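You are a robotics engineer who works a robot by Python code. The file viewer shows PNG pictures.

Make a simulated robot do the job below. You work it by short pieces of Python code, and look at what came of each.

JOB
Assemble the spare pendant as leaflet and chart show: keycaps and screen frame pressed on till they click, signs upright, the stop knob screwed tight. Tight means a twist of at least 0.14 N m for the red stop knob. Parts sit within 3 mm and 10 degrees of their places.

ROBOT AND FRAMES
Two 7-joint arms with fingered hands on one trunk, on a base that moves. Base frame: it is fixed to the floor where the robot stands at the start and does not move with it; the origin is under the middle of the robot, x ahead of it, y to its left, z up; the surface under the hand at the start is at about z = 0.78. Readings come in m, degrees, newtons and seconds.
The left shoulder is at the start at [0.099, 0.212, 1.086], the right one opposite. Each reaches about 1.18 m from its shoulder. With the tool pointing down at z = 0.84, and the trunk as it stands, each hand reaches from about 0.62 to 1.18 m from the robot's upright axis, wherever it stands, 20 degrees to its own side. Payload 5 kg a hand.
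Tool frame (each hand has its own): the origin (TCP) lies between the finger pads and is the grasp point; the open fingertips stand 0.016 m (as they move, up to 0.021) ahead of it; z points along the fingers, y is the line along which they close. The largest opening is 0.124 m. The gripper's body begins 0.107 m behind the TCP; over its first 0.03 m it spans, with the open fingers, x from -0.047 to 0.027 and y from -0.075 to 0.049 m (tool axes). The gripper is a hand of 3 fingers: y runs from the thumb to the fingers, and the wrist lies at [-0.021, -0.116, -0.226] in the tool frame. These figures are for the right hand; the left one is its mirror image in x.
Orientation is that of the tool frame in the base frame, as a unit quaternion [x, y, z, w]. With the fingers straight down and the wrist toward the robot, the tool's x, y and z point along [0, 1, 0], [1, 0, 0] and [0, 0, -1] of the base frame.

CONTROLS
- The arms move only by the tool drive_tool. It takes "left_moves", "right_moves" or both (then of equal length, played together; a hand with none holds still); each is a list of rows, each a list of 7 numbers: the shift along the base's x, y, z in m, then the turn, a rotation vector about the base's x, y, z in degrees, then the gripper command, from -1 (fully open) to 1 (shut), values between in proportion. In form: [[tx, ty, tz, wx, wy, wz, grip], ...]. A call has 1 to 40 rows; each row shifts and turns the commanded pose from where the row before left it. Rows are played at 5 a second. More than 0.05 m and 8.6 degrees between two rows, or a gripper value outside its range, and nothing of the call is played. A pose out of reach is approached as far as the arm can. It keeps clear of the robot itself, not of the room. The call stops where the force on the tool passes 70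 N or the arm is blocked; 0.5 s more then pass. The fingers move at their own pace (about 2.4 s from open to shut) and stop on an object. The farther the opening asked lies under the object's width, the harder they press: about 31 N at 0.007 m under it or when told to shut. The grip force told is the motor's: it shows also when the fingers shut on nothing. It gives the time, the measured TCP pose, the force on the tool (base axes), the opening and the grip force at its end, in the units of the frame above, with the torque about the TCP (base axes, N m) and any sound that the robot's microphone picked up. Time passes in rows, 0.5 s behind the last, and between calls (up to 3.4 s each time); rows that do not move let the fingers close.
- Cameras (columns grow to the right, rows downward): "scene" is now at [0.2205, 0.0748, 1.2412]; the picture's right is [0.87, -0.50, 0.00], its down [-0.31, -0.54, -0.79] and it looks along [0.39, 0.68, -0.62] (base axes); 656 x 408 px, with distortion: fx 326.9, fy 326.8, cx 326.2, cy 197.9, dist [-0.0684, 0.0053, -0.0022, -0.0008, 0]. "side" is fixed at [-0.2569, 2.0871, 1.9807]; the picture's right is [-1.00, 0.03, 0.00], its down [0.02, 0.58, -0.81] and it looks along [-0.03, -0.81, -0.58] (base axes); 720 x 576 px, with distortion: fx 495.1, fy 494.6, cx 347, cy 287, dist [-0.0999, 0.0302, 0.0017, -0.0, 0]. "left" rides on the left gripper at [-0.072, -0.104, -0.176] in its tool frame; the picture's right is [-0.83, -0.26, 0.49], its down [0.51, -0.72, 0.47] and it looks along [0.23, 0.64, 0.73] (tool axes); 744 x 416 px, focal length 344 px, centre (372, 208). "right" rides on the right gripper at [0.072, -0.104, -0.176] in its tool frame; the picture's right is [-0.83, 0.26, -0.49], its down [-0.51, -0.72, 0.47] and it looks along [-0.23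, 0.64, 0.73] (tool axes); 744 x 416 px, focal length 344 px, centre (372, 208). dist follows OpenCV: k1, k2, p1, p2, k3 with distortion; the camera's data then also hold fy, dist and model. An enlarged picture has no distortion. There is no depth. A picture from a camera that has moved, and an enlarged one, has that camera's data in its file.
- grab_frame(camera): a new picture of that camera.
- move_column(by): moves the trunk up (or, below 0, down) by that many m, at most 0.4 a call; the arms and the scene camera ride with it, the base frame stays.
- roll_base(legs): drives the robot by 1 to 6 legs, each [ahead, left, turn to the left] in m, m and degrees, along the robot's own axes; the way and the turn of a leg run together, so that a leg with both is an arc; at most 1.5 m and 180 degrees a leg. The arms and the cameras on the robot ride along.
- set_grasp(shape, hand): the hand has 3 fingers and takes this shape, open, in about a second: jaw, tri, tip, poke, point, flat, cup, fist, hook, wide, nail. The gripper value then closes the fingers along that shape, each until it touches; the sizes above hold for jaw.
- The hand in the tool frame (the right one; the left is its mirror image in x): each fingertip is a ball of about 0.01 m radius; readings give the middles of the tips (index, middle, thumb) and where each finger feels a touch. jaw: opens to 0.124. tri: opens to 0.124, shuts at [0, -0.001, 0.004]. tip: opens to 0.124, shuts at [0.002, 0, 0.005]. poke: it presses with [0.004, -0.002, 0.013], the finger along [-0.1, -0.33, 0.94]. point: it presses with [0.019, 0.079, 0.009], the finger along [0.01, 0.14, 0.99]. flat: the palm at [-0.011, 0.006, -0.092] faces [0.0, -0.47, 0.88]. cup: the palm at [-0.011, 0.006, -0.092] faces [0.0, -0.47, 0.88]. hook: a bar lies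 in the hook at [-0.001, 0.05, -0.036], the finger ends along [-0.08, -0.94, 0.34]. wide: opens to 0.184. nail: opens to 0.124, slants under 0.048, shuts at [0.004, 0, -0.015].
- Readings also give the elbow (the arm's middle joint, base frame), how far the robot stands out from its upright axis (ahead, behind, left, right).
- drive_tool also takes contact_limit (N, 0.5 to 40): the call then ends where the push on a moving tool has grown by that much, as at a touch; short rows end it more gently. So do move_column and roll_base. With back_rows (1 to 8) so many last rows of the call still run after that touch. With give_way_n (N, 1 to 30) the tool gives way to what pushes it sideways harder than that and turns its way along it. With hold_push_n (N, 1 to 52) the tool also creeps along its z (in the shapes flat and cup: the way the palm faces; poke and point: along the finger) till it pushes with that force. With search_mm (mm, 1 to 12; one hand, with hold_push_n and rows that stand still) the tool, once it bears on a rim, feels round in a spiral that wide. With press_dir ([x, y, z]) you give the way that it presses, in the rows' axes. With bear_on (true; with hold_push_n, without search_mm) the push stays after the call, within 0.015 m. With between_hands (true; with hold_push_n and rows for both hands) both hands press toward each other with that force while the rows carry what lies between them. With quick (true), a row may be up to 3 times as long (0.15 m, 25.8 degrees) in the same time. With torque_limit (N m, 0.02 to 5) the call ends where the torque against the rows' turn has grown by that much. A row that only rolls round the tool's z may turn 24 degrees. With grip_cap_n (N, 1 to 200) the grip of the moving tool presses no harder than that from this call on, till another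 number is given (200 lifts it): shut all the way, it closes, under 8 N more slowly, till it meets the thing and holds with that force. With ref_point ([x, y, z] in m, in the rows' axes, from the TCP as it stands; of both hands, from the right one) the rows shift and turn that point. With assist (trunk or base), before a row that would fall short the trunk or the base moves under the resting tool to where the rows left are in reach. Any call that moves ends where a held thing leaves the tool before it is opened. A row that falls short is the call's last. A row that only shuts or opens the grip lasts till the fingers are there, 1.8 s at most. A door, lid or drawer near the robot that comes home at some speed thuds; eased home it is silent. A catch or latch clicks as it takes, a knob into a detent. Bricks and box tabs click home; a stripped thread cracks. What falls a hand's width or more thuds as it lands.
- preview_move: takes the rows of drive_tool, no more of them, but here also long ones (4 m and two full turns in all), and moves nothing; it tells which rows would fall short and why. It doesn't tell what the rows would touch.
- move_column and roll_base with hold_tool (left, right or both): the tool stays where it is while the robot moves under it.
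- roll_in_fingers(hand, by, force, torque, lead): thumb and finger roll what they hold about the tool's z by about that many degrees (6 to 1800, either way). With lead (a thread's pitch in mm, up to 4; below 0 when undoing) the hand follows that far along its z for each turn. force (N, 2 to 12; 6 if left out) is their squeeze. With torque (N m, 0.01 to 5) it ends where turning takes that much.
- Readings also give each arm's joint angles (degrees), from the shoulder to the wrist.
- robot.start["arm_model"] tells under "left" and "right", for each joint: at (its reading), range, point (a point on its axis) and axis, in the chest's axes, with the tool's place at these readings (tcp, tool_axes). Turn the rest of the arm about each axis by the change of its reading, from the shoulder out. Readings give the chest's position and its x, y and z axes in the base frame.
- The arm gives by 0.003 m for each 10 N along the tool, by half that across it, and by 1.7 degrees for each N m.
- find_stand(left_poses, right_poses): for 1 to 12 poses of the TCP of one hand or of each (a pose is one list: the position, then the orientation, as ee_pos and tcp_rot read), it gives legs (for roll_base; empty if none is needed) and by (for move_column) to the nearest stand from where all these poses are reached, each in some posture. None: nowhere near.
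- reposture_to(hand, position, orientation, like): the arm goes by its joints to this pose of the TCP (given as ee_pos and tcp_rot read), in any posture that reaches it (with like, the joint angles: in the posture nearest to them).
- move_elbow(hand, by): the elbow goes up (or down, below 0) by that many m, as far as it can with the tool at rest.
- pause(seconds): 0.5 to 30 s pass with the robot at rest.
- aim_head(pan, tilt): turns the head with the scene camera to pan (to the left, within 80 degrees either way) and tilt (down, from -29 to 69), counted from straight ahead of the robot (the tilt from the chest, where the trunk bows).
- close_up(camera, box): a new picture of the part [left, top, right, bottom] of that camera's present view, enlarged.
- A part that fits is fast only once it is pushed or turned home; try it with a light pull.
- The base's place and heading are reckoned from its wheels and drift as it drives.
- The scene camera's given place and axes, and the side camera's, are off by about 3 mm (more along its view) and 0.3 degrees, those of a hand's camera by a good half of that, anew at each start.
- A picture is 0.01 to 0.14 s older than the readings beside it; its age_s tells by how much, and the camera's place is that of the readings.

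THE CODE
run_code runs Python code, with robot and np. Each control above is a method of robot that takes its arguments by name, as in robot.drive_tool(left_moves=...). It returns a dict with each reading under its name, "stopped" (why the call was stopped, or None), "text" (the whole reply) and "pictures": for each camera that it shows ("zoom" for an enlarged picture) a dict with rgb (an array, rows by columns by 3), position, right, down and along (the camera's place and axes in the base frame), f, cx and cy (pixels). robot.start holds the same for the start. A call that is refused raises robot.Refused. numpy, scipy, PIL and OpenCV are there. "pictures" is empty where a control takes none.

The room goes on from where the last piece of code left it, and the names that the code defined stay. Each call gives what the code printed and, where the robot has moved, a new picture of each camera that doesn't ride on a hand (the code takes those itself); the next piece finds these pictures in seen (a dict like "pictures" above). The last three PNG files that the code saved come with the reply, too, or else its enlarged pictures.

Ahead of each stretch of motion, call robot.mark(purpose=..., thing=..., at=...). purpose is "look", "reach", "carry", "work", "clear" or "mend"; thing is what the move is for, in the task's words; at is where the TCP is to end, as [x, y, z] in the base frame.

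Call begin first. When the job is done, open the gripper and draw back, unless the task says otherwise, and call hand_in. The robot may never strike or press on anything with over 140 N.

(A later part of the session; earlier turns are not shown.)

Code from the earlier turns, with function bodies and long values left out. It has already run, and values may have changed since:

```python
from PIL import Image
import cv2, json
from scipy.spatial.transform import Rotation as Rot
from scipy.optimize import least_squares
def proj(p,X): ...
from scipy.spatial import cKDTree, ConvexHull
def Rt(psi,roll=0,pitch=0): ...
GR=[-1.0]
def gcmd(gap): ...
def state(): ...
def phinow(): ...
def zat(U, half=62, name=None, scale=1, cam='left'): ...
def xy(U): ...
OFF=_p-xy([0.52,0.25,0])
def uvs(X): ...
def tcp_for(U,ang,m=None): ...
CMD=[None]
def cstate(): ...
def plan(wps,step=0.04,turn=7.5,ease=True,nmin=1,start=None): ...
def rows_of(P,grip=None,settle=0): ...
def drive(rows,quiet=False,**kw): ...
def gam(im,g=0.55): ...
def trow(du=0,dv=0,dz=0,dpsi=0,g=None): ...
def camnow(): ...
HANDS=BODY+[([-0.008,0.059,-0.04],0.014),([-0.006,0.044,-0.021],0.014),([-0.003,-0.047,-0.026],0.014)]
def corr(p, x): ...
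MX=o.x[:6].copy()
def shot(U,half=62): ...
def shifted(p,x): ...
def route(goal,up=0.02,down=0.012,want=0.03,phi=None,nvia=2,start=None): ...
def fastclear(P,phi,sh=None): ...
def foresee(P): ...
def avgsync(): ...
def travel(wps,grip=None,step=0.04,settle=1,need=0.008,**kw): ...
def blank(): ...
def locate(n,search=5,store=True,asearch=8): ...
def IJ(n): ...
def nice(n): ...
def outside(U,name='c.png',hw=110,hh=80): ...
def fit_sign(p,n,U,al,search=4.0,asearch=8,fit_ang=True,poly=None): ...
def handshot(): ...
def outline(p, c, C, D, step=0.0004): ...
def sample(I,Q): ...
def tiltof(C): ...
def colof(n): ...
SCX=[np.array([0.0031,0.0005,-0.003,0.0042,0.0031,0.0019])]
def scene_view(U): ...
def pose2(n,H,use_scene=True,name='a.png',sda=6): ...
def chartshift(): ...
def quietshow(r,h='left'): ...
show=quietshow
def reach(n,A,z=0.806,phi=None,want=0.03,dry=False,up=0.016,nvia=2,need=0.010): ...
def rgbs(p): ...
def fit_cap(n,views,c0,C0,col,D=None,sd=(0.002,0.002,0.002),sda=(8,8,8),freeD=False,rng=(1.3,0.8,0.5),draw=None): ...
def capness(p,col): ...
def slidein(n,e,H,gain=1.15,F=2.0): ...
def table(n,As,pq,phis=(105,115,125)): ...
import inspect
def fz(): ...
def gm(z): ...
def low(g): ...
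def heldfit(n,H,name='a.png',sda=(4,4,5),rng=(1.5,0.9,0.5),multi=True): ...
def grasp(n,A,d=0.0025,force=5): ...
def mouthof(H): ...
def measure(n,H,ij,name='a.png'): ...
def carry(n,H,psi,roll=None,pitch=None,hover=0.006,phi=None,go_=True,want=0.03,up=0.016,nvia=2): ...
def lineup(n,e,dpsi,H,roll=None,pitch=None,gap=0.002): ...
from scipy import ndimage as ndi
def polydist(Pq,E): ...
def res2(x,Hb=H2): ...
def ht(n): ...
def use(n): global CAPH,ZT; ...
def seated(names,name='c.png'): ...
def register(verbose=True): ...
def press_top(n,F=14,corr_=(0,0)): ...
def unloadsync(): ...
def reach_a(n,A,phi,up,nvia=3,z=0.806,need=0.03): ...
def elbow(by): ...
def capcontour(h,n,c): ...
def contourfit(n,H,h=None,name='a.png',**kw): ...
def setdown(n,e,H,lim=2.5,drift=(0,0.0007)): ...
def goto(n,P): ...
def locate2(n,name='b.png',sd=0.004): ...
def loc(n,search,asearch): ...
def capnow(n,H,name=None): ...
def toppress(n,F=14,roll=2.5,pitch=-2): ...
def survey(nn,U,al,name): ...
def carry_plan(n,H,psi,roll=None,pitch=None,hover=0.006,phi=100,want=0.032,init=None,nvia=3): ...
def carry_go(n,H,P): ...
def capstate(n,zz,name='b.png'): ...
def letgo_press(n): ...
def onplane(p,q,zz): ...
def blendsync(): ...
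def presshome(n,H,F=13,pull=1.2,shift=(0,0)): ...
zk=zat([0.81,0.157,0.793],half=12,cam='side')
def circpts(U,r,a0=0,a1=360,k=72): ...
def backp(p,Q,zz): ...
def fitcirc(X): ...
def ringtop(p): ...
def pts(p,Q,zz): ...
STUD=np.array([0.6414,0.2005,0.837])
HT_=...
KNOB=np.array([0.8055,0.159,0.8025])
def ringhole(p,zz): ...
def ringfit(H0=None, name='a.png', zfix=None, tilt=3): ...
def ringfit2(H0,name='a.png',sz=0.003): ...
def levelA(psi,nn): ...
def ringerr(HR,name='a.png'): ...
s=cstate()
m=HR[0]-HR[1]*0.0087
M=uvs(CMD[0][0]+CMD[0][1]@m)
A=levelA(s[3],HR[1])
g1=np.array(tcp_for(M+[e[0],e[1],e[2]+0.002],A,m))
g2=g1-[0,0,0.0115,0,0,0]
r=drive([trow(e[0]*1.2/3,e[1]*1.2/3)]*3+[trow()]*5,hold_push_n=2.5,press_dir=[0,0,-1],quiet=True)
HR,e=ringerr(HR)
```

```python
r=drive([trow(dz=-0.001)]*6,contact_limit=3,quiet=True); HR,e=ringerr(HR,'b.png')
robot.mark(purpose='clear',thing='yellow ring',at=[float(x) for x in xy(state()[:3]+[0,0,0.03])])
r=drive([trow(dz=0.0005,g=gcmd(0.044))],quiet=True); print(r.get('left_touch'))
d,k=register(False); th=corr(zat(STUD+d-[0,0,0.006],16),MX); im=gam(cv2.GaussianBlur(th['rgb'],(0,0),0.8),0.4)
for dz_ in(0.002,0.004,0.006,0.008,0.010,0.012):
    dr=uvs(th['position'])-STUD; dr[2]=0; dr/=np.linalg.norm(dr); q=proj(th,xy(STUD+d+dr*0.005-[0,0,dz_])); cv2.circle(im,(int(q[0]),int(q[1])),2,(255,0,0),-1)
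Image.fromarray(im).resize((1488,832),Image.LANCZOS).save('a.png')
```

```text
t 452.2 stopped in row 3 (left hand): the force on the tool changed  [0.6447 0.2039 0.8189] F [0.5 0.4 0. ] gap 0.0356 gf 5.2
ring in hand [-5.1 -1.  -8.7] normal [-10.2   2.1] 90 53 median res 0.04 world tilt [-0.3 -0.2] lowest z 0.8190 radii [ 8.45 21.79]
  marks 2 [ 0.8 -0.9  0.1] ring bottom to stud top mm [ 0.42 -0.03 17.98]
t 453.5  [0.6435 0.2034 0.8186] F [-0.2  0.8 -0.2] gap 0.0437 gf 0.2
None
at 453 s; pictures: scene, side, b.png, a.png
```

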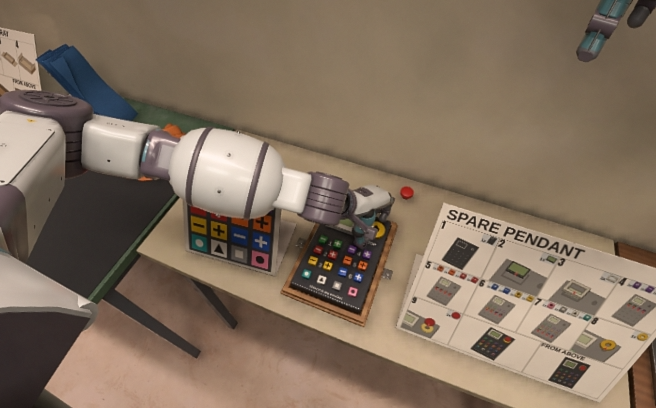

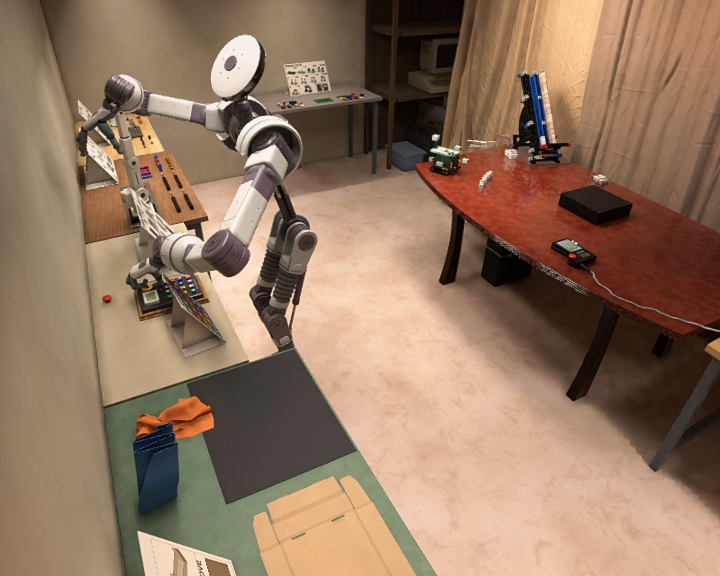

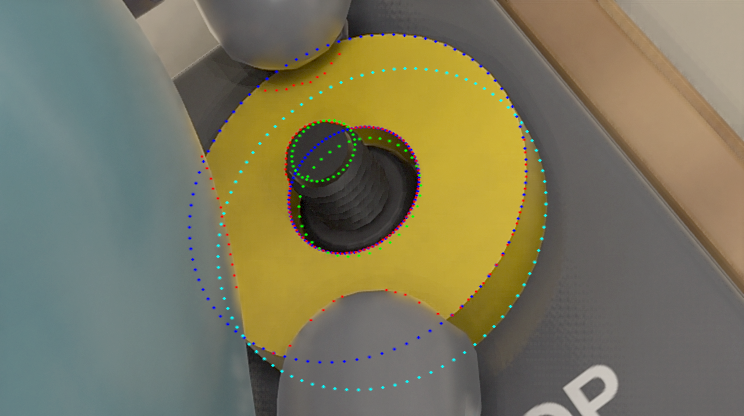

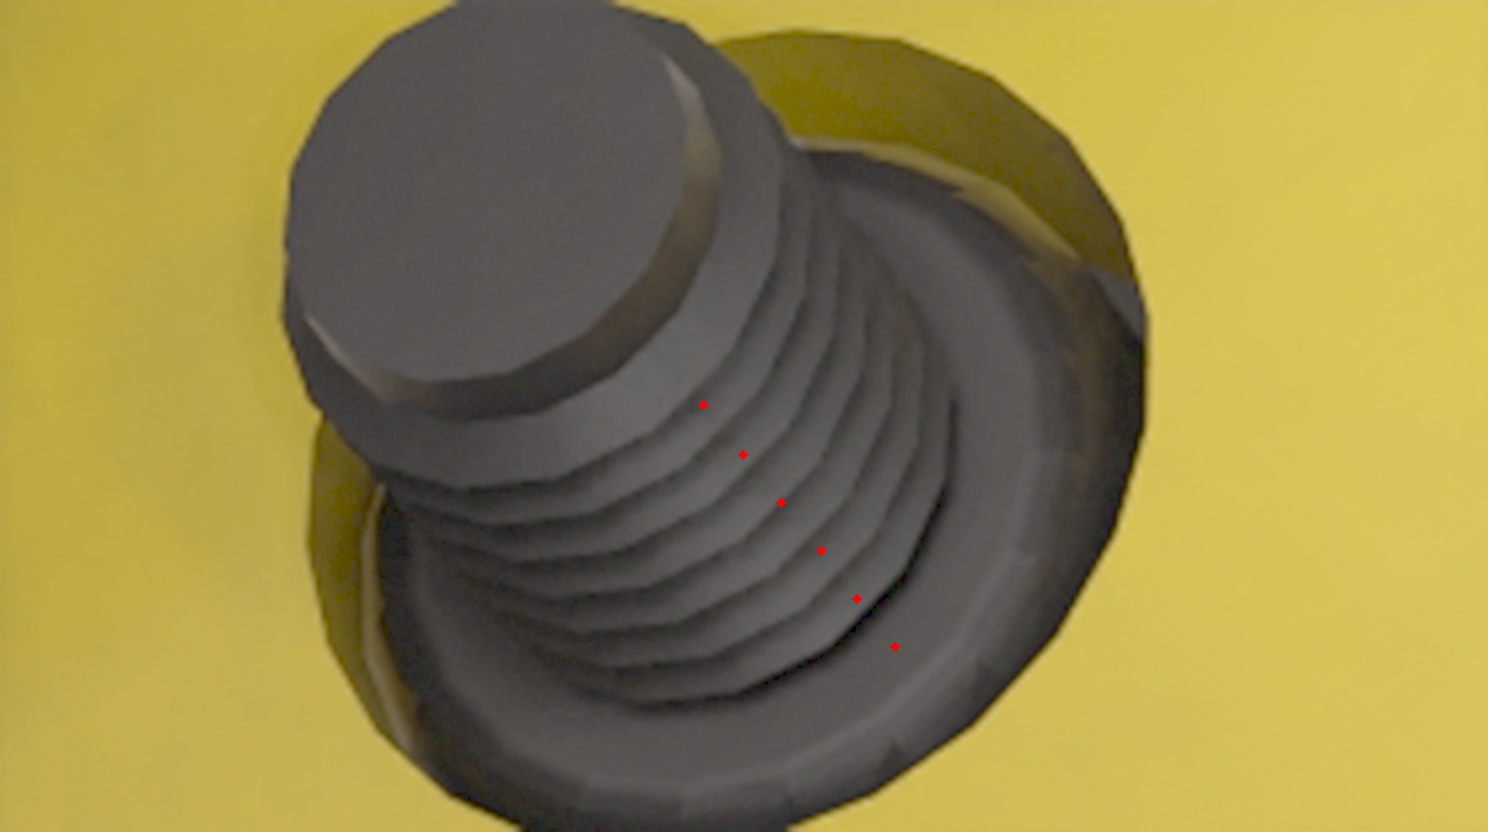

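```python
avgsync(); goal=[0.795,0.163,0.848,-74,2.5,0]
wps=route(goal,up=0.024,down=0,phi=95,want=0.03,init=[(0.68,0.195,0.865,-32,-6,-1),(0.75,0.18,0.862,-58,0,0)]); print(np.round(wps,3)[1:].tolist())
P=plan(wps,0.035); c,_=foresee(P); assert c>0.018
robot.mark(purpose='reach',thing='red stop knob',at=[float(x) for x in xy([KNOB[0],KNOB[1],0.803])])
r=drive(rows_of(P,None,0))
HANDS[:]=HT_; print(np.round(fastclear(np.array([state()]),phinow())*1000))
r=robot.set_grasp(shape='tip',hand='left'); show(r); GR[0]=-1
sv2=scene_view([0.64,0.225,0.83]); Image.fromarray(gam(sv2['rgb'],0.8)).save('b.png')
for zt in(0.8259,0.828): print(zt,[np.round(fitcirc(backp(sv2,Q,zt))*1000,1).tolist() for Q in ringtop(sv2)])
hk=shot(KNOB-[0,0,0.008],62); Image.fromarray(gam(hk['rgb'],0.7)).save('a.png')
```

```text
[[0.68, 0.195, 0.864, -31.998, -6.006, -1.0], [0.75, 0.18, 0.862, -58.103, -0.017, 0.0], [0.795, 0.163, 0.848, -74.0, 2.5, 0.0]]
rows 11 phi now 92 sim [ 92  95 101 108 112 107] clear mm [43 49 46 43 41 43 45 66 51 37 32] min 32 q end [  97   34 -112   85  106  -29  -36]
t 456.8  [0.7951 0.1625 0.8474] F [ 0.2  0.5 -0.3] gap 0.0437 gf 0.1
   angs [-74.3   2.6  -0.2] err [ 0.1 -0.5 -0.6] q [96, 33, -111, 85, 106, -29, -37] phi 106 [0.104, 0.158, 0.027]
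[30.]
t 457.7  [0.795  0.1624 0.847 ] F [-0.7  0.5  0.3] gap 0.1196 gf 0.1
0.8259 [[641.9, 200.6, 21.3], [541.8, 199.7, 7.1]]
0.828 [[640.5, 200.4, 21.3], [540.7, 199.6, 7.1]]
at 458 s; pictures: scene, side, b.png, a.png
```

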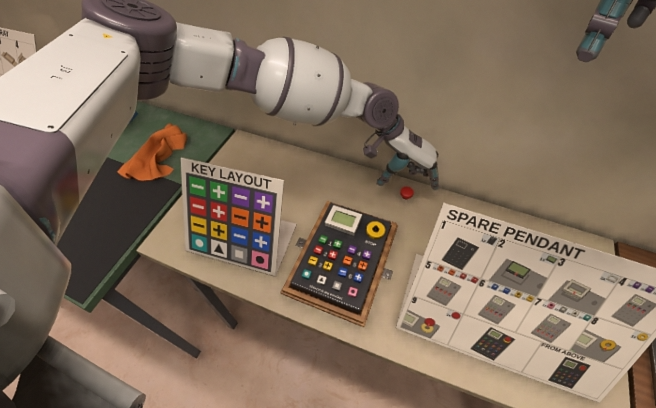

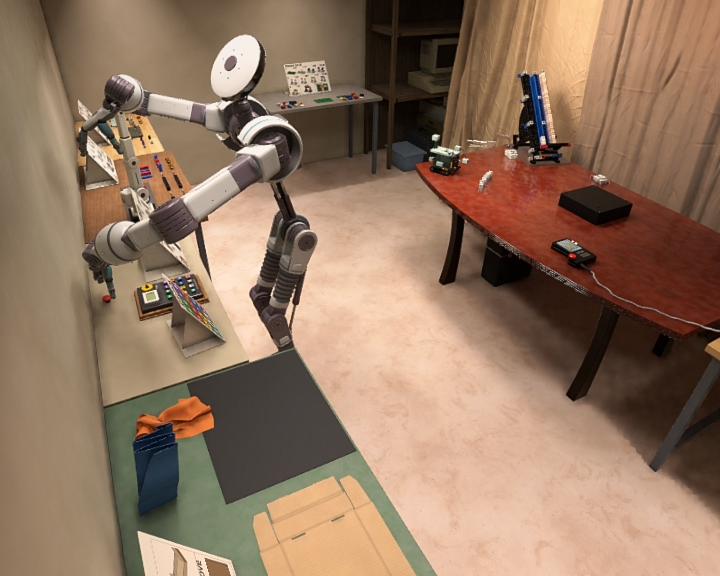

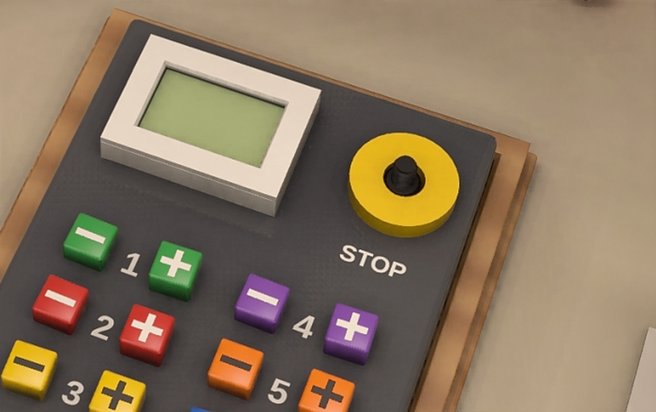

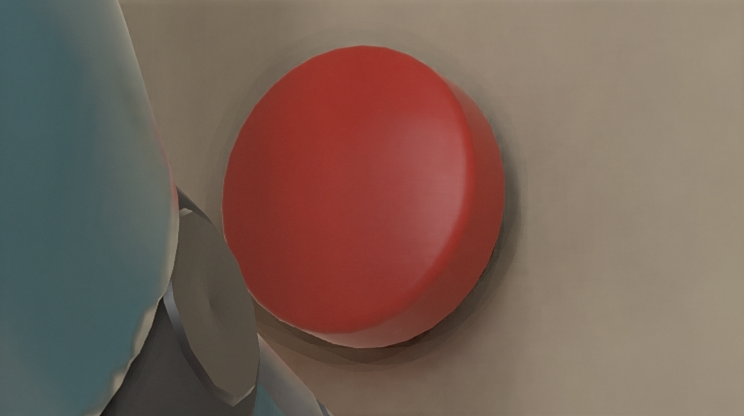

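```python
def redcontour(p,thr=0.16):
    im=cv2.GaussianBlur(p['rgb'].astype(np.float32),(0,0),0.8); I=(im[...,0]-im[...,1])/(im[...,0]+im[...,1]+10); M=ndi.binary_opening(I>thr,iterations=3); lab,k=ndi.label(M); M=lab==1+np.argmax(ndi.sum(M,lab,range(1,k+1)))
    cs_,_=cv2.findContours(M.astype(np.uint8),cv2.RETR_EXTERNAL,cv2.CHAIN_APPROX_NONE); Q=max(cs_,key=len)[::3,0].astype(float)+0.5; Hh,W=M.shape
    return Q[(Q[:,0]>3)&(Q[:,0]<W-3)&(Q[:,1]>3)&(Q[:,1]<Hh-3)]
def hullres(p,X,E):
    q=proj(p,X); return polydist(q[ConvexHull(q).vertices],E)*((X.mean(0)-p['position'])@p['along'])/p['f']
ks=shifted(zat(KNOB-[0,0,0.008],half=16,cam='scene'),SCX[0]); views=[hk,ks,zk]; Es=[redcontour(p,0.2) for p in views]
def kres(x):
    out=[]
    for i,(p,E) in enumerate(zip(views,Es)):
        o=np.array([x[7],x[8],0]) if i==2 else np.array([x[9],x[10],0]) if i==1 else np.zeros(3); U=np.array([x[0],x[1],0])+o
        a=hullres(p,xy(np.vstack([circpts(U+[0,0,x[3]],x[2]),circpts(U+[0,0,x[4]],x[2]),circpts(U+[0,0,x[3]+0.0012],x[2]-0.0012)])),E); b=hullres(p,xy(np.vstack([circpts(U+[0,0,x[6]],x[5]),circpts(U+[0,0,x[4]],x[5])])),E); out.append(np.minimum(a,b)/0.0002)
    return np.r_[np.concatenate(out),(x[6]-0.7805)/0.00002,x[7:9]/0.005,x[9:]/0.0005]
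o=least_squares(kres,[0.8055,0.159,0.0178,0.802,0.793,0.011,0.7805,-0.004,0.004,0,0],x_scale=1e-3,loss='cauchy'); KX=o.x; print(np.round(KX*1000,2))
ims=[]
for i,p in enumerate(views):
    im=gam(p['rgb'],0.7); U=np.array([KX[0],KX[1],0])+(np.array([KX[7],KX[8],0]) if i==2 else np.array([KX[9],KX[10],0]) if i==1 else 0)
    for zz,rr in((KX[3],KX[2]),(KX[4],KX[2]),(KX[6],KX[5])):
        for a_ in proj(p,xy(circpts(U+[0,0,zz],rr))): cv2.circle(im,(int(a_[0]*16-8),int(a_[1]*16-8)),14,(0,255,255),-1,cv2.LINE_AA,4)
    q=proj(p,xy(U+[0,0,0.794])).astype(int); ims.append(cv2.getRectSubPix(im,(400,400),(float(q[0]),float(q[1]))))
Image.fromarray(np.hstack(ims)).save('a.png')
```

```text
[805.26 160.54  17.81 801.8  793.07  10.91 780.49  -0.37   6.94   0.65  -1.7 ]
at 458 s; pictures: a.png
```

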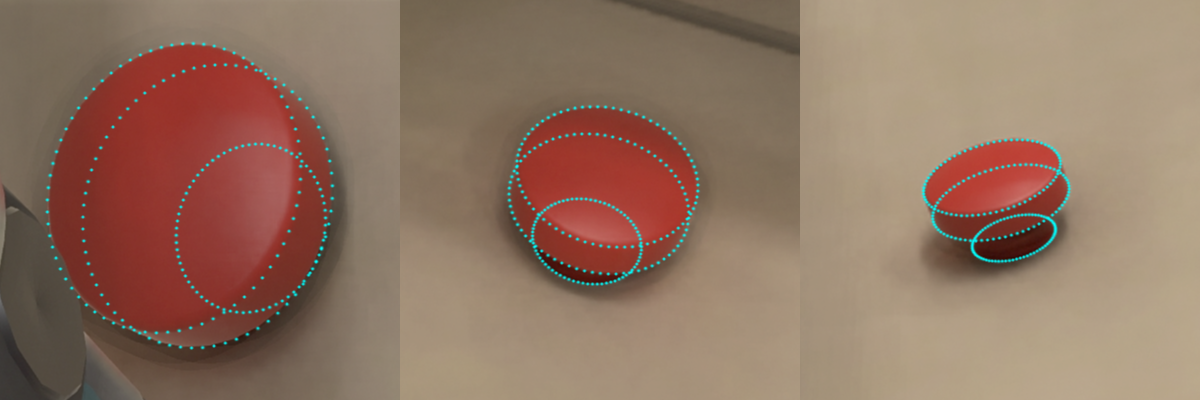

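```python
KNOB=np.array([0.8055,0.1600,0.7975]); KR,KH,KF=0.0178,0.00435,0.017
PIN=np.array([-0.0008,-0.0015,0.0042]); s=blendsync()
goal=np.array(tcp_for(KNOB-[0,0,0.0005],(-74,2,0),PIN)); P=np.array([s+(goal-s)*[a,a,b,1,1,1] for a,b in((0.3,0.15),(0.6,0.33),(0.85,0.52),(1,0.7),(1,0.86),(1,0.96),(1,1))]); c=fastclear(P,phinow()-3); print(np.round(goal,4),np.round(c*1000)); assert c.min()>0.012
r=drive(rows_of(P,gcmd(0.048),1)); print(r['left_fingertips'],r.get('left_touch'))
def knobfit(H0,name='a.png',sz=0.0005,tilt=6):
    # centre of the head's rim and the knob's axis, tool frame
    t,R=camnow(); h=corr(zat(uvs(t+R@H0[0]),66),MX); t,R=h['raw']; c0,n0=H0; E=redcontour(h,0.17); ang=np.linspace(0,2*np.pi,60,endpoint=False)
    hull=cv2.convexHull(E.astype(np.float32)); E=E[np.array([cv2.pointPolygonTest(hull,tuple(map(float,x)),True) for x in E])<2.5]
    def geo(x):
        nn=Rot.from_rotvec([x[3],x[4],0]).as_matrix()@n0; a=np.cross(nn,[0,1.,0]); a/=np.linalg.norm(a); b=np.cross(nn,a); c=c0+x[:3]; cir=np.outer(np.cos(ang),a)+np.outer(np.sin(ang),b)
        return [t+(c+cir*rr+nn*dz)@R.T for rr,dz in((KR,KH),(KR,-KH),(KR-0.0012,KH+0.0012),(0.0109,-KH),(0.0109,-KF))],c,nn
    def res(x):
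        G=geo(x)[0]; return np.minimum(hullres(h,np.vstack(G[:3]),E),hullres(h,np.vstack(G[3:]),E))
    x=np.zeros(5)
    for sg in(0.001,0.0004,0.00015): x=least_squares(lambda x:np.r_[res(x)/sg,x[2]/sz,x[3:]/np.radians(tilt)],x,x_scale=[1e-3]*3+[0.05]*2,loss='cauchy').x
    G,c,nn=geo(x); out=gam(h['rgb'],0.7)
    for X,cl in((G[0],(0,255,255)),(G[1],(0,0,255)),(G[4],(0,255,0))):
        for a_ in proj(h,X): cv2.circle(out,(int(a_[0]*16-8),int(a_[1]*16-8)),14,cl,-1,cv2.LINE_AA,4)
    for a_ in E: cv2.circle(out,(int(a_[0]*16-8),int(a_[1]*16-8)),8,(255,255,0),-1,cv2.LINE_AA,4)
    Image.fromarray(out).save(name); print('knob in hand',np.round(c*1000,1),'axis',np.round(np.degrees(nn[:2]),1),len(E),'median res %.2f'%(np.median(np.abs(res(x)))*1000),'world',np.round(uvs(t+R@c),4),'tilt',np.round(np.degrees(uvs(R@nn+OFF)[:2]),1))
    return (c,nn),h
t,R=camnow(); HK,h=knobfit((R.T@(xy(KNOB)-t),R.T@[0,0,1.]),sz=0.0003,tilt=0.3)
```

```text
[  0.8065   0.1587   0.8012 -74.       2.       0.    ] [26. 23. 20. 18. 18. 18. 18.]
t 460.4  [0.805  0.1593 0.8022] F [-0.  -0.5  0.7] gap 0.0486 gf 0.1
   angs [-74.3   2.    0.4] err [-1.5  0.6  1. ] q [91, 31, -109, 78, 108, -30, -42] phi 104 [0.076, 0.171, 0.013]
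[[-0.0023, 0.0339, 0.0046], [0.0126, -0.0048, -0.0573], [-0.0004, -0.0354, 0.0032]] None
knob in hand [-0.6  0.1  5.6] axis [ 1.9 -1. ] 281 median res 0.09 world [0.8067 0.1573 0.7959] tilt [-0.2  0.8]
at 460 s; pictures: scene, side, a.png
```

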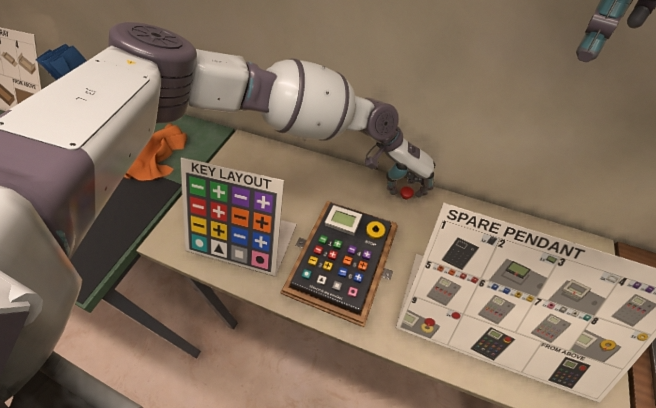

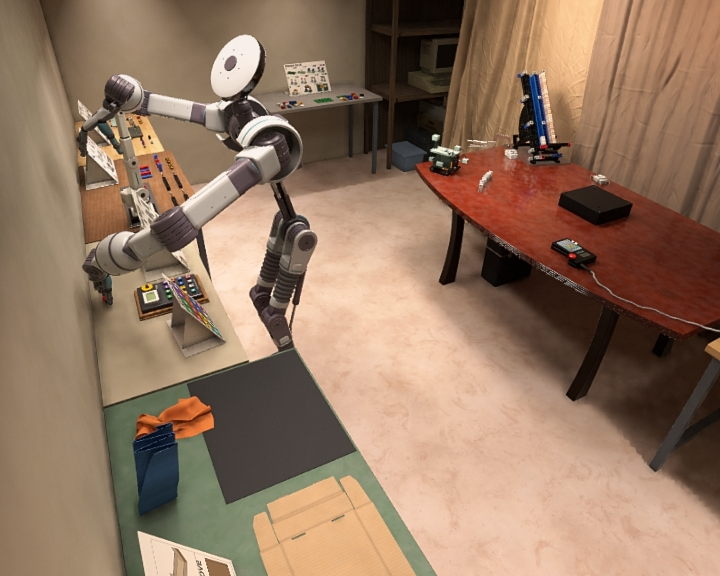

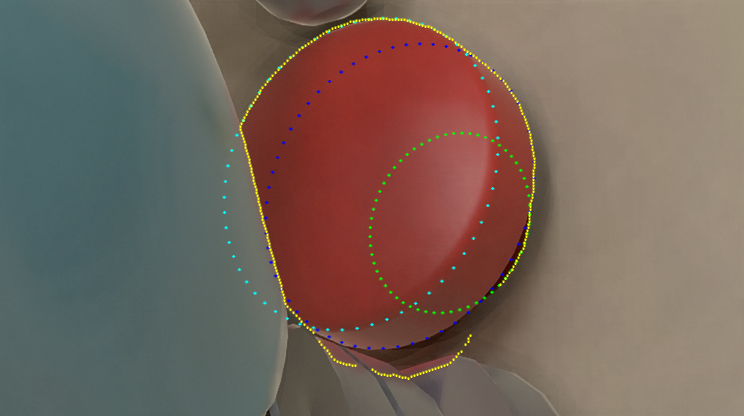

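```python
g=gcmd(0.026)
r=drive([trow(dz=-0.0018,g=gcmd(0.042)),trow(g=g),trow(g=g),trow(g=g)],grip_cap_n=7,quiet=True); print(r['left_fingertips'],r.get('left_touch'))
t,R=camnow(); HK,h=knobfit((np.array([-0.001,-0.0015,state()[2]-KNOB[2]]),R.T@[0,0,1.]),sz=0.0001,tilt=1,name='b.png')
tc=r.get('left_touch')
if tc and tc[0] and tc[2] and r['left_finger_gap']>0.03:
    robot.mark(purpose='carry',thing='red stop knob',at=[float(x) for x in xy([STUD[0],STUD[1],0.857])])
    avgsync(); r=drive([trow(dz=0.004),trow(-0.003,0,0.008),trow()],quiet=True); print(r['left_fingertips'],r.get('left_touch'))
    HK,h=knobfit(HK,sz=0.0001,tilt=6)
```

```text
t 462.5  [0.8066 0.1604 0.8026] F [ 0.1 -0.1  0.1] gap 0.0311 gf 6.6
[[-0.0018, 0.0251, 0.0048], [0.013, -0.0038, -0.0669], [0.0005, -0.026, 0.0033]] [[0.0006, 0.0179, 0.0055], None, [0.0007, -0.0186, 0.0042]]
knob in hand [ 4.6 10.3 22.4] axis [ 13.2 -34.8] 249 median res 0.19 world [0.8145 0.151  0.7774] tilt [ 1.8 36.4]
t 463.3  [0.8027 0.1596 0.8134] F [-0.7  0.3  0.1] gap 0.0311 gf 7.2
[[-0.0018, 0.0251, 0.0048], [0.0125, -0.0031, -0.0709], [0.0005, -0.026, 0.0033]] [[-0.0002, 0.0183, 0.0054], None, [0.0013, -0.0175, 0.0042]]
knob in hand [ 4.7 10.2 22.4] axis [ 13.2 -35. ] 246 median res 0.17 world [0.8122 0.1524 0.791 ] tilt [ 1.7 36.6]
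at 463 s; pictures: scene, side, b.png, a.png
```

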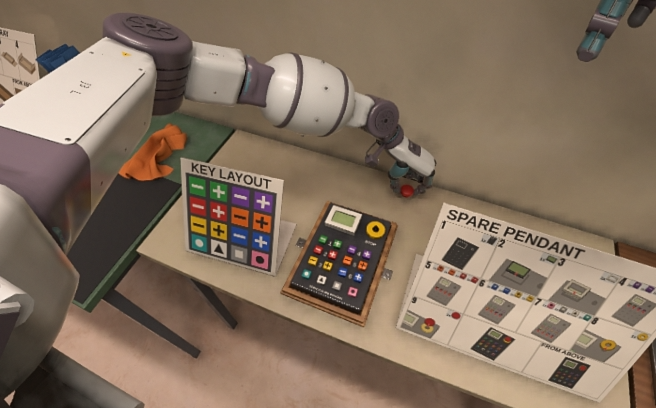

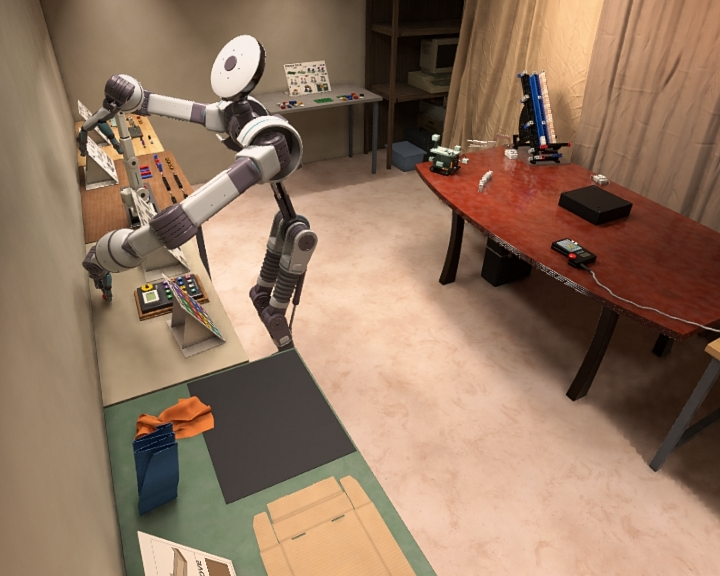

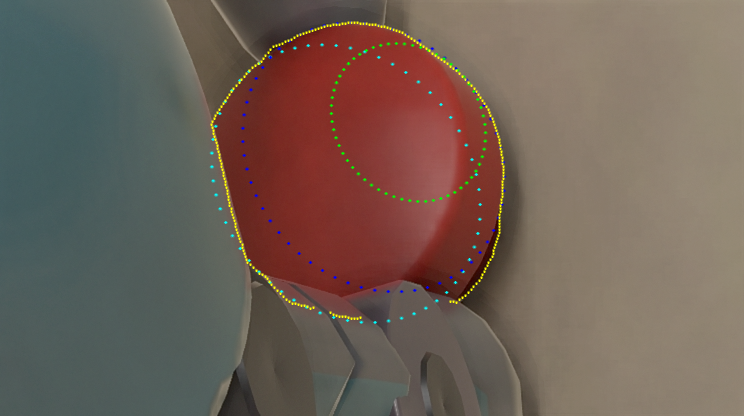

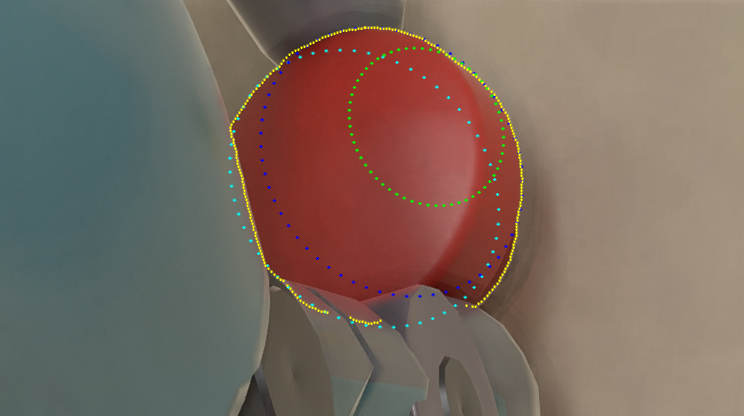

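```python
S3=inspect.getsource(knobfit)
S3=S3.replace("<2.5]\n","<2.5]\n    q0=proj(h,t+R@np.array([-0.001,-0.0005,0.005])); aa=np.degrees(np.arctan2(E[:,1]-q0[1],E[:,0]-q0[0])); E=E[(aa>-152)&(aa<46)]\n")
S3=S3.replace("x=least_squares(lambda x:np.r_[res(x)/sg,x[2]/sz,x[3:]/np.radians(tilt)],x,x_scale=[1e-3]*3+[0.05]*2,loss='cauchy').x","x=least_squares(lambda x:np.r_[(lambda e:e/np.sqrt(1+np.abs(e))*0.5)(res(x)/sg),x[2]/sz,x[3:]/np.radians(tilt)],x,x_scale=[1e-3]*3+[0.05]*2).x")
exec(S3)
t,R=camnow(); HK,h=knobfit((np.array([-0.001,-0.0005,0.005]),R.T@[0,0,1.]),sz=0.0003,tilt=4)
for ps in(-45,-30,-15,0):
    A=levelA(ps,HK[1]); w=np.array(tcp_for([STUD[0],STUD[1],0.826+KF],A,HK[0])); print(ps,np.round(A,1),np.round(w[2],4),[int(1000*fastclear(w[None],ph)[0]) for ph in(85,95,105)])
z=zat([0.803,0.16,0.80],half=18,cam='scene'); Image.fromarray(gam(z['rgb'],0.7)).save('b.png')
```

```text
knob in hand [-0.2 -0.7  5. ] axis [ 1.6 -0.6] 159 median res 0.04 world [0.8039 0.1614 0.8082] tilt [-0.6  0.2]
-45 [-45.    1.6   0.6] 0.848 [44, 54, 68]
-30 [-30.    1.6   0.6] 0.848 [52, 74, 102]
-15 [-15.    1.6   0.6] 0.848 [72, 72, 72]
0 [0.  1.6 0.6] 0.848 [43, 43, 43]
at 463 s; pictures: a.png, b.png
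```

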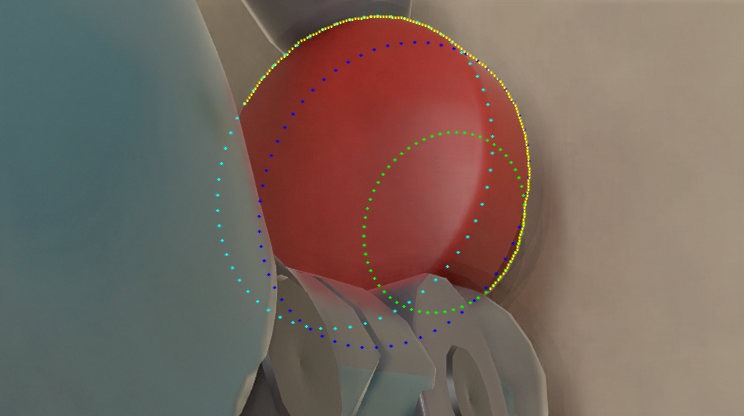

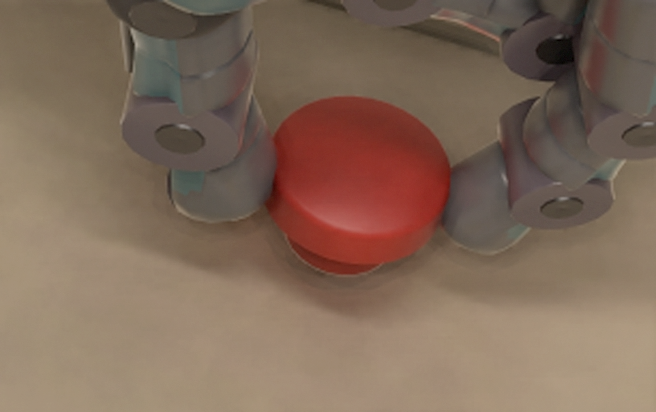

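```python
import inspect
print(np.round(state(),4),np.round(cstate(),4))
foot=HK[0]-HK[1]*KF
print(foot)
for psi in(-15,-25,-35,-45):
    A=levelA(psi,HK[1]); G=tcp_for([STUD[0],STUD[1],0.845],A,foot)
    P=plan([(0.795,0.163,0.845,-72,2,0),(0.76,0.172,0.872,-62,1.8,0.3),(0.68,0.193,0.876,psi-8,1.6,0.6),G],step=0.03)
    print(psi,np.round(G,4)); foresee(P)
    pv=robot.preview_move(left_moves=rows_of(P)); print(pv['text'][:400])
```

```text
[  0.8027   0.1596   0.8134 -74.2965   2.0359   0.2451] [  0.8035   0.1598   0.8131 -74.3545   2.1102   0.2988]
[-0.0007 -0.0006  0.022 ]
-15 [  0.6422   0.2004   0.867  -15.       1.6358   0.5847]
rows 11 phi now 105 sim [106 114 111 104  99  97] clear mm [23 33 50 65 76 85 81 74 72 78 81] min 22 q end [  90   45 -108  122   27  -64   82]
every row is in reach
left fingertips at the last pose, as now bent (base frame): [[0.534, 0.443, 0.861], [0.505, 0.451, 0.938], [0.484, 0.437, 0.864]]
-25 [  0.6422   0.2002   0.867  -25.       1.6358   0.5847]
rows 10 phi now 105 sim [106 113 112 104  99] clear mm [23 31 47 65 79 92 93 93 98 97] min 22 q end [  92   47 -110  121   29  -55   72]
every row is in reach
left fingertips at the last pose, as now bent (base frame): [[0.534, 0.439, 0.861], [0.507, 0.452, 0.938], [0.483, 0.441, 0.864]]
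-35 [  0.6421   0.2001   0.867  -35.       1.6358   0.5847]
rows 8 phi now 105 sim [106 115 109 102] clear mm [ 23  33  52  76 102 128 115  97] min 22 q end [  94   48 -112  120   32  -47   62]
every row is in reach
left fingertips at the last pose, as now bent (base frame): [[0.534, 0.434, 0.861], [0.509, 0.452, 0.938], [0.484, 0.446, 0.864]]
-45 [  0.642    0.2      0.867  -45.       1.6358   0.5847]
rows 8 phi now 105 sim [106 115 112 105] clear mm [ 23  33  52  78 105 132 106  98] min 22 q end [  97   48 -114  118   39  -39   50]
every row is in reach
left fingertips at the last pose, as now bent (base frame): [[0.532, 0.43, 0.861], [0.511, 0.452, 0.938], [0.485, 0.45, 0.864]]
at 463 s; pictures: scene, side
```

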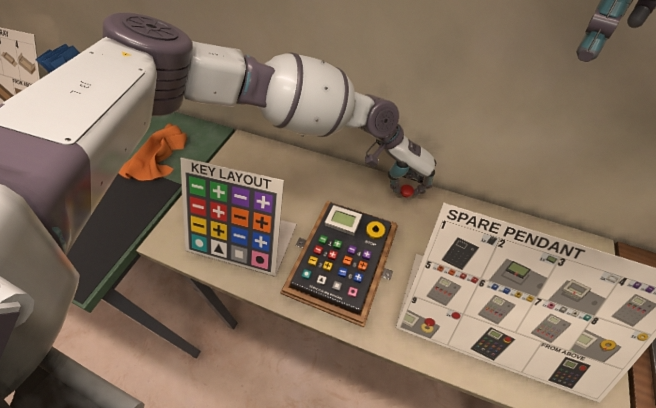

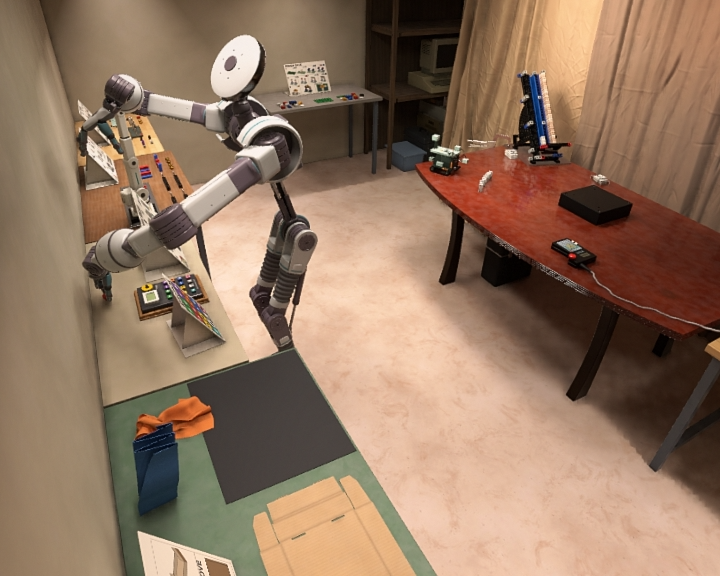

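```python
psi=-25
A=levelA(psi,HK[1]); G=tcp_for([STUD[0],STUD[1],0.845],A,foot)
robot.mark(purpose='carry',thing='red stop knob',at=[float(x) for x in xy([G[0],G[1],0.859])])
P=plan([(0.795,0.163,0.845,-72,2,0),(0.76,0.172,0.872,-62,1.8,0.3),(0.68,0.193,0.876,psi-8,1.6,0.6),G],step=0.03)
r=drive(rows_of(P,settle=2))
print(r.get('left_touch'))
HK2,h=knobfit(HK,sz=0.0003,tilt=4)
print(HK2,h)
d,k=register(True)
```

```text
t 465.8  [0.6418 0.1984 0.8663] F [-0.3  0.3  0.5] gap 0.0325 gf 7.0
   angs [-24.8   1.6   0.5] err [-0.4 -1.8 -0.7] q [89, 47, -107, 121, 28, -56, 71] phi 97 [0.073, 0.098, 0.16]
[[0.0001, 0.0188, 0.006], None, [-0.0002, -0.0185, 0.0038]]
knob in hand [-0.9 -0.7  5. ] axis [2.7 0.3] 156 median res 0.04 world [0.6397 0.1991 0.8611] tilt [1.3 0.8]
(array([-0.0009, -0.0007,  0.005 ]), array([ 0.0472,  0.0061, -0.9989])) {'position': array([0.4   , 0.3659, 1.0425]), 'right': array([-0.2857, -0.8125, -0.5082]), 'down': array([-0.7147,  0.5339, -0.4518]), 'along': array([ 0.6385,  0.2341, -0.7332]), 'f': 1940.1, 'cx': 357.9, 'cy': -229.4, 'age_s': 0.028, 'rgb': array([[[ 59,  79,  79],
        [ 59,  78,  79],
        [ 57,  77,  78],
        ...,
        [ 95,  85,  71],
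        [ 90,  80,  67],
        [ 91,  81,  67]],

       [[ 59,  78,  78],
        [ 58,  77,  78],
        [ 56,  76,  76],
        ...,
        [ 88,  79,  65],
        [ 85,  75,  62],
        [ 88,  78,  64]],

       [[ 59,  77,  79],
        [ 56,  75,  76],
        [ 57,  76,  77],
        ...,
        [ 93,  84,  70],
        [ 90,  80,  67],
        [ 93,  82,  69]],

       ...,

       [[ 63,  77,  76],
        [ 62,  76,  75],
        [ 62,  77,  76],
        ...,
        [156, 148, 141],
        [128, 121, 115],
        [ 98,  90,  86]],

       [[ 62,  76,  76],
        [ 62,  77,  77],
        [ 62,  77,  77],
        ...,
        [175, 166, 156],
        [173, 164, 155],
        [146, 137, 129]],

       [[ 62,  76,  76],
        [ 61,  75,  76],
        [ 61,  76,  77],
        ...,
        [172, 162, 152],
        [179, 169, 159],
        [182, 172, 163]]], shape=(416, 744, 3), dtype=uint8), 'tcp': (array([0.5092, 0.4402, 0.8663]), array([[ 0.0199,  0.9998, -0.0082],
       [ 0.9994, -0.0197,  0.0284],
       [ 0.0282, -0.0088, -0.9996]])), 'tips': array([[-0.0018,  0.0251,  0.0048],
       [ 0.0125, -0.0031, -0.0709],
       [-0.001 , -0.0262,  0.0031]]), 'raw': (array([0.5078, 0.4407, 0.8662]), array([[ 0.0214,  0.9997, -0.008 ],
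       [ 0.9995, -0.0212,  0.0249],
       [ 0.0248, -0.0085, -0.9997]]))}
marks ['4', 'S', 'P', ('c', 'purple+')] shift mm [ 0.4   0.24 -0.  ] sd [0.24 0.13 0.66] res [ 0.17 -0.05 -0.05  0.07 -0.11 -0.02  0.02  0.01]
at 466 s; pictures: scene, side, a.png
```

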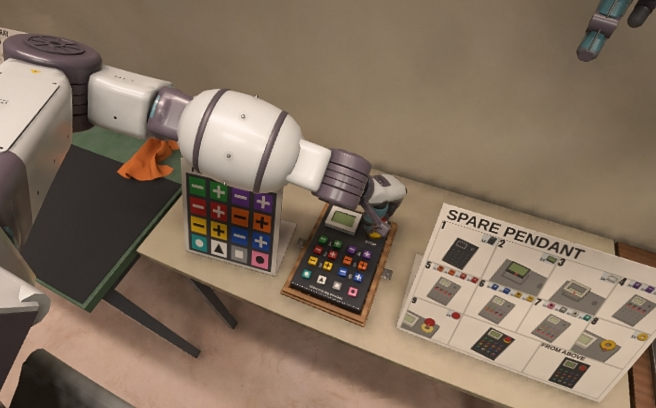

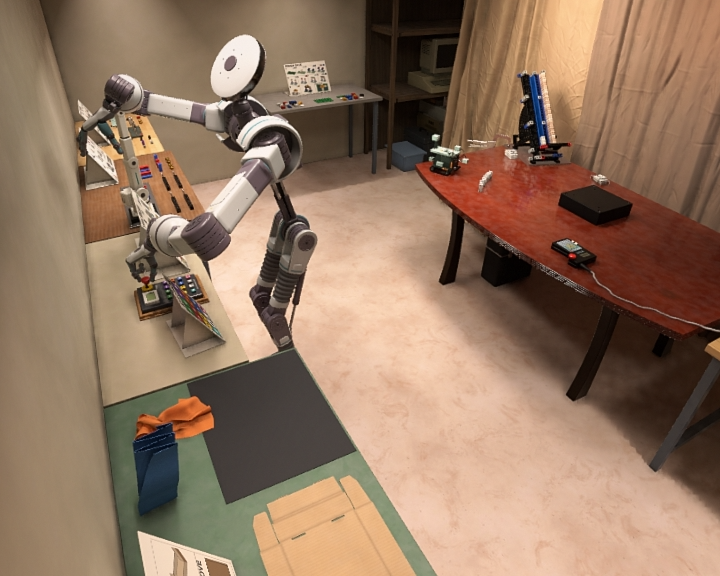

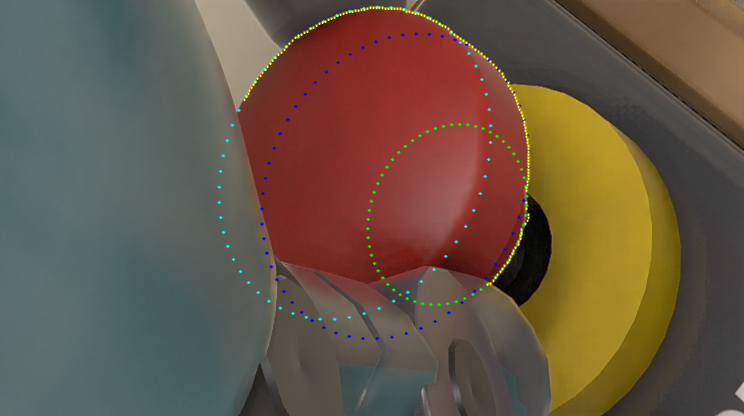

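```python
HK=HK2
def knoberr(verbose=True):
    global HK
    HK,h=knobfit(HK,sz=0.0003,tilt=4); d,k=register(verbose)
    t,R=h['tcp']; F=uvs(t+R@(HK[0]-HK[1]*KF)); C=uvs(t+R@HK[0]); e=STUD+d-F
    print('foot',np.round(F,4),'rim',np.round(C,4),'e foot mm',np.round(e*1000,2),'e rim',np.round((STUD+d-C)[:2]*1000,2))
    return e,h
e,h=knoberr()
print(np.round(state(),4),np.round(cstate(),4), np.round(uvs(camnow()[0]),4))
p=zat(np.array([0.6414,0.2005,0.845]),14,cam='side'); Image.fromarray(gam(p['rgb'])).save('b.png')
try:
    p=zat(np.array([0.6414,0.2005,0.845]),30,cam='right'); Image.fromarray(gam(p['rgb'])).save('c.png')
except Exception as ex: print(ex)
```

```text
knob in hand [-0.9 -0.7  5.1] axis [2.8 0.4] 145 median res 0.05 world [0.6398 0.1991 0.8611] tilt [1.4 0.8]
marks ['4', 'S', 'P', ('c', 'purple+')] shift mm [ 0.4   0.24 -0.  ] sd [0.24 0.13 0.66] res [ 0.17 -0.05 -0.05  0.07 -0.11 -0.02  0.02  0.01]
foot [0.6404 0.1978 0.8442] rim [0.6408 0.198  0.8612] e foot mm [ 1.37  2.9  -7.22] e rim [0.98 2.7 ]
[  0.6418   0.1984   0.8663 -24.8416   1.6157   0.5023] [  0.6422   0.2002   0.867  -25.       1.6358   0.5847] [0.6407 0.1995 0.8662]
at 466 s; pictures: a.png, b.png, c.png
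```

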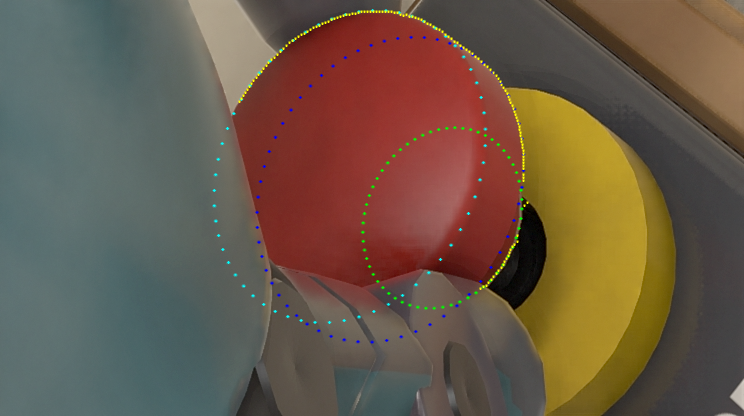

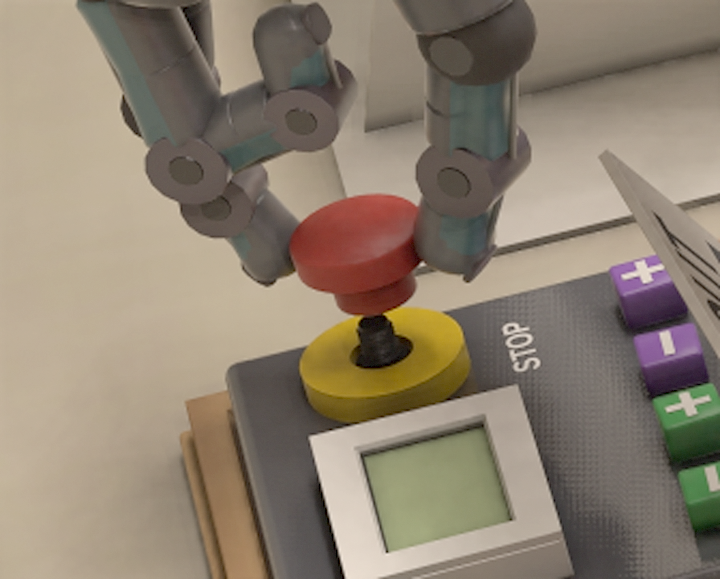

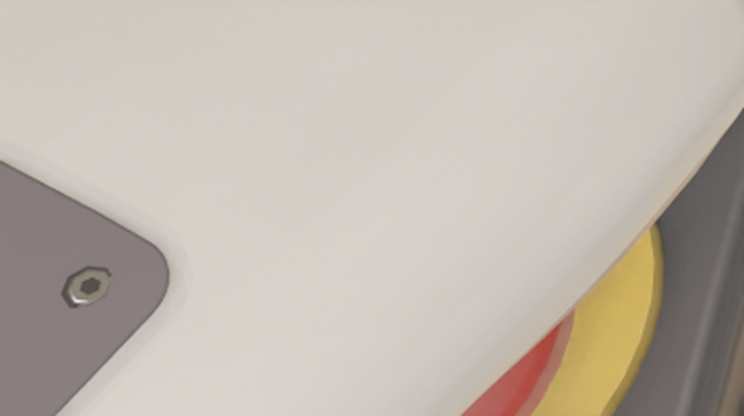

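```python
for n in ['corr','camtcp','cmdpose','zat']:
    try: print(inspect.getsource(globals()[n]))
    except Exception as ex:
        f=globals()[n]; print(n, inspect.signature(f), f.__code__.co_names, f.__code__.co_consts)
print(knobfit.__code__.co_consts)
for key in('tcp','raw'):
    t,R=h[key]; print(key,np.round(uvs(t),4),np.round(uvs(t+R@HK[0]),4),np.round(uvs(t+R@(HK[0]-HK[1]*KF)),4),np.round(np.degrees(uvs(R@HK[1]+OFF)[:2]),2))
```

```text
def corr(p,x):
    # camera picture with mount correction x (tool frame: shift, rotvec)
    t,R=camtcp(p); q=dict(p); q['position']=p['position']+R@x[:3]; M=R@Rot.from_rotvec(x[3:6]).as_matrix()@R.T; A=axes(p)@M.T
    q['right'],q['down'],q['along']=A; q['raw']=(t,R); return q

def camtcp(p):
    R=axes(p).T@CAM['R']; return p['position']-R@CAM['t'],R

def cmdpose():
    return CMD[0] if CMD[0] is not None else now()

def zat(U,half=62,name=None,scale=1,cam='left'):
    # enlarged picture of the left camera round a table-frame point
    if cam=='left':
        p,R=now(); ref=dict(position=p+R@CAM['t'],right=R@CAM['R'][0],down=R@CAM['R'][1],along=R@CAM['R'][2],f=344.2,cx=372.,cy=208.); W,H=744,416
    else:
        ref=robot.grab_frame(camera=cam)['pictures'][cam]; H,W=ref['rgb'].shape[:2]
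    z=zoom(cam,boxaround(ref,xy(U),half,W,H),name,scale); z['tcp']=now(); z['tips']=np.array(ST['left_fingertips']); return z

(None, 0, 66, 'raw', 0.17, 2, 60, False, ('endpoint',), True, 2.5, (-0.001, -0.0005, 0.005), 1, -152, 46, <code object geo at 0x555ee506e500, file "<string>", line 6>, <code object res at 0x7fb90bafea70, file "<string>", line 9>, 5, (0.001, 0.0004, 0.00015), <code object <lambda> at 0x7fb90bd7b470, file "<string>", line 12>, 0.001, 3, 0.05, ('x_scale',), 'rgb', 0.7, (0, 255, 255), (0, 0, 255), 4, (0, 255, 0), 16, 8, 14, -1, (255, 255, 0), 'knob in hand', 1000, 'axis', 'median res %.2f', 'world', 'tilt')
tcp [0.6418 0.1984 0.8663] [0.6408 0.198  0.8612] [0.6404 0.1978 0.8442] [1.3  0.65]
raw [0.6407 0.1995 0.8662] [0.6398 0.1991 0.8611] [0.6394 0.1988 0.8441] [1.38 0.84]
at 466 s; pictures: none, as the robot has not moved
```

```python
def knoberr(verbose=True):
    global HK
    HK,h=knobfit(HK,sz=0.0003,tilt=4); d,k=register(verbose)
    t,R=h['raw']; F=uvs(t+R@(HK[0]-HK[1]*KF)); C=uvs(t+R@HK[0]); e=STUD+d-F
    print('foot',np.round(F,4),'rim',np.round(C,4),'e foot mm',np.round(e*1000,2),'e rim',np.round((STUD+d-C)[:2]*1000,2))
    return e,h
foot=HK[0]-HK[1]*KF
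c=cstate(); Fc=uvs(xy(c[:3])+Rt(*c[3:])@foot)
A0=np.array(c[3:]); A1=np.array(levelA(c[3],HK[1])); A=A0+0.6*(A1-A0); print(A0,A1)
G=tcp_for(Fc+np.array([0.0022,0.0015,-0.0048]),tuple(A),foot)
P=plan([G],nmin=2)
r=drive(rows_of(P,settle=2))
e,h=knoberr()
p=zat(np.array([0.6414,0.2005,0.845]),14,cam='side'); Image.fromarray(gam(p['rgb'])).save('b.png')
```

```text
[-25.       1.6358   0.5847] [-25.       2.7568  -0.408 ]
t 466.7  [0.6439 0.2    0.8604] F [-0.   0.2 -0.6] gap 0.0315 gf 6.5
   angs [-24.8   2.4  -0.1] err [-0.1 -1.6 -1.8] q [89, 47, -107, 121, 27, -56, 71] phi 97 [0.068, 0.099, 0.157]
knob in hand [-0.8 -0.9  5.1] axis [ 2.6 -0. ] 147 median res 0.05 world [0.6435 0.2021 0.857 ] tilt [-0.   0.4]
marks ['4', 'S', 'P', ('c', 'purple+')] shift mm [1.27 1.35 0.9 ] sd [0.26 0.13 0.7 ] res [ 0.12 -0.06 -0.02  0.05 -0.04  0.01 -0.03  0.01]
foot [0.6435 0.2019 0.84  ] rim [0.6435 0.2021 0.857 ] e foot mm [-0.86 -0.1  -2.11] e rim [-0.86 -0.21]
at 467 s; pictures: scene, side, a.png, b.png
```

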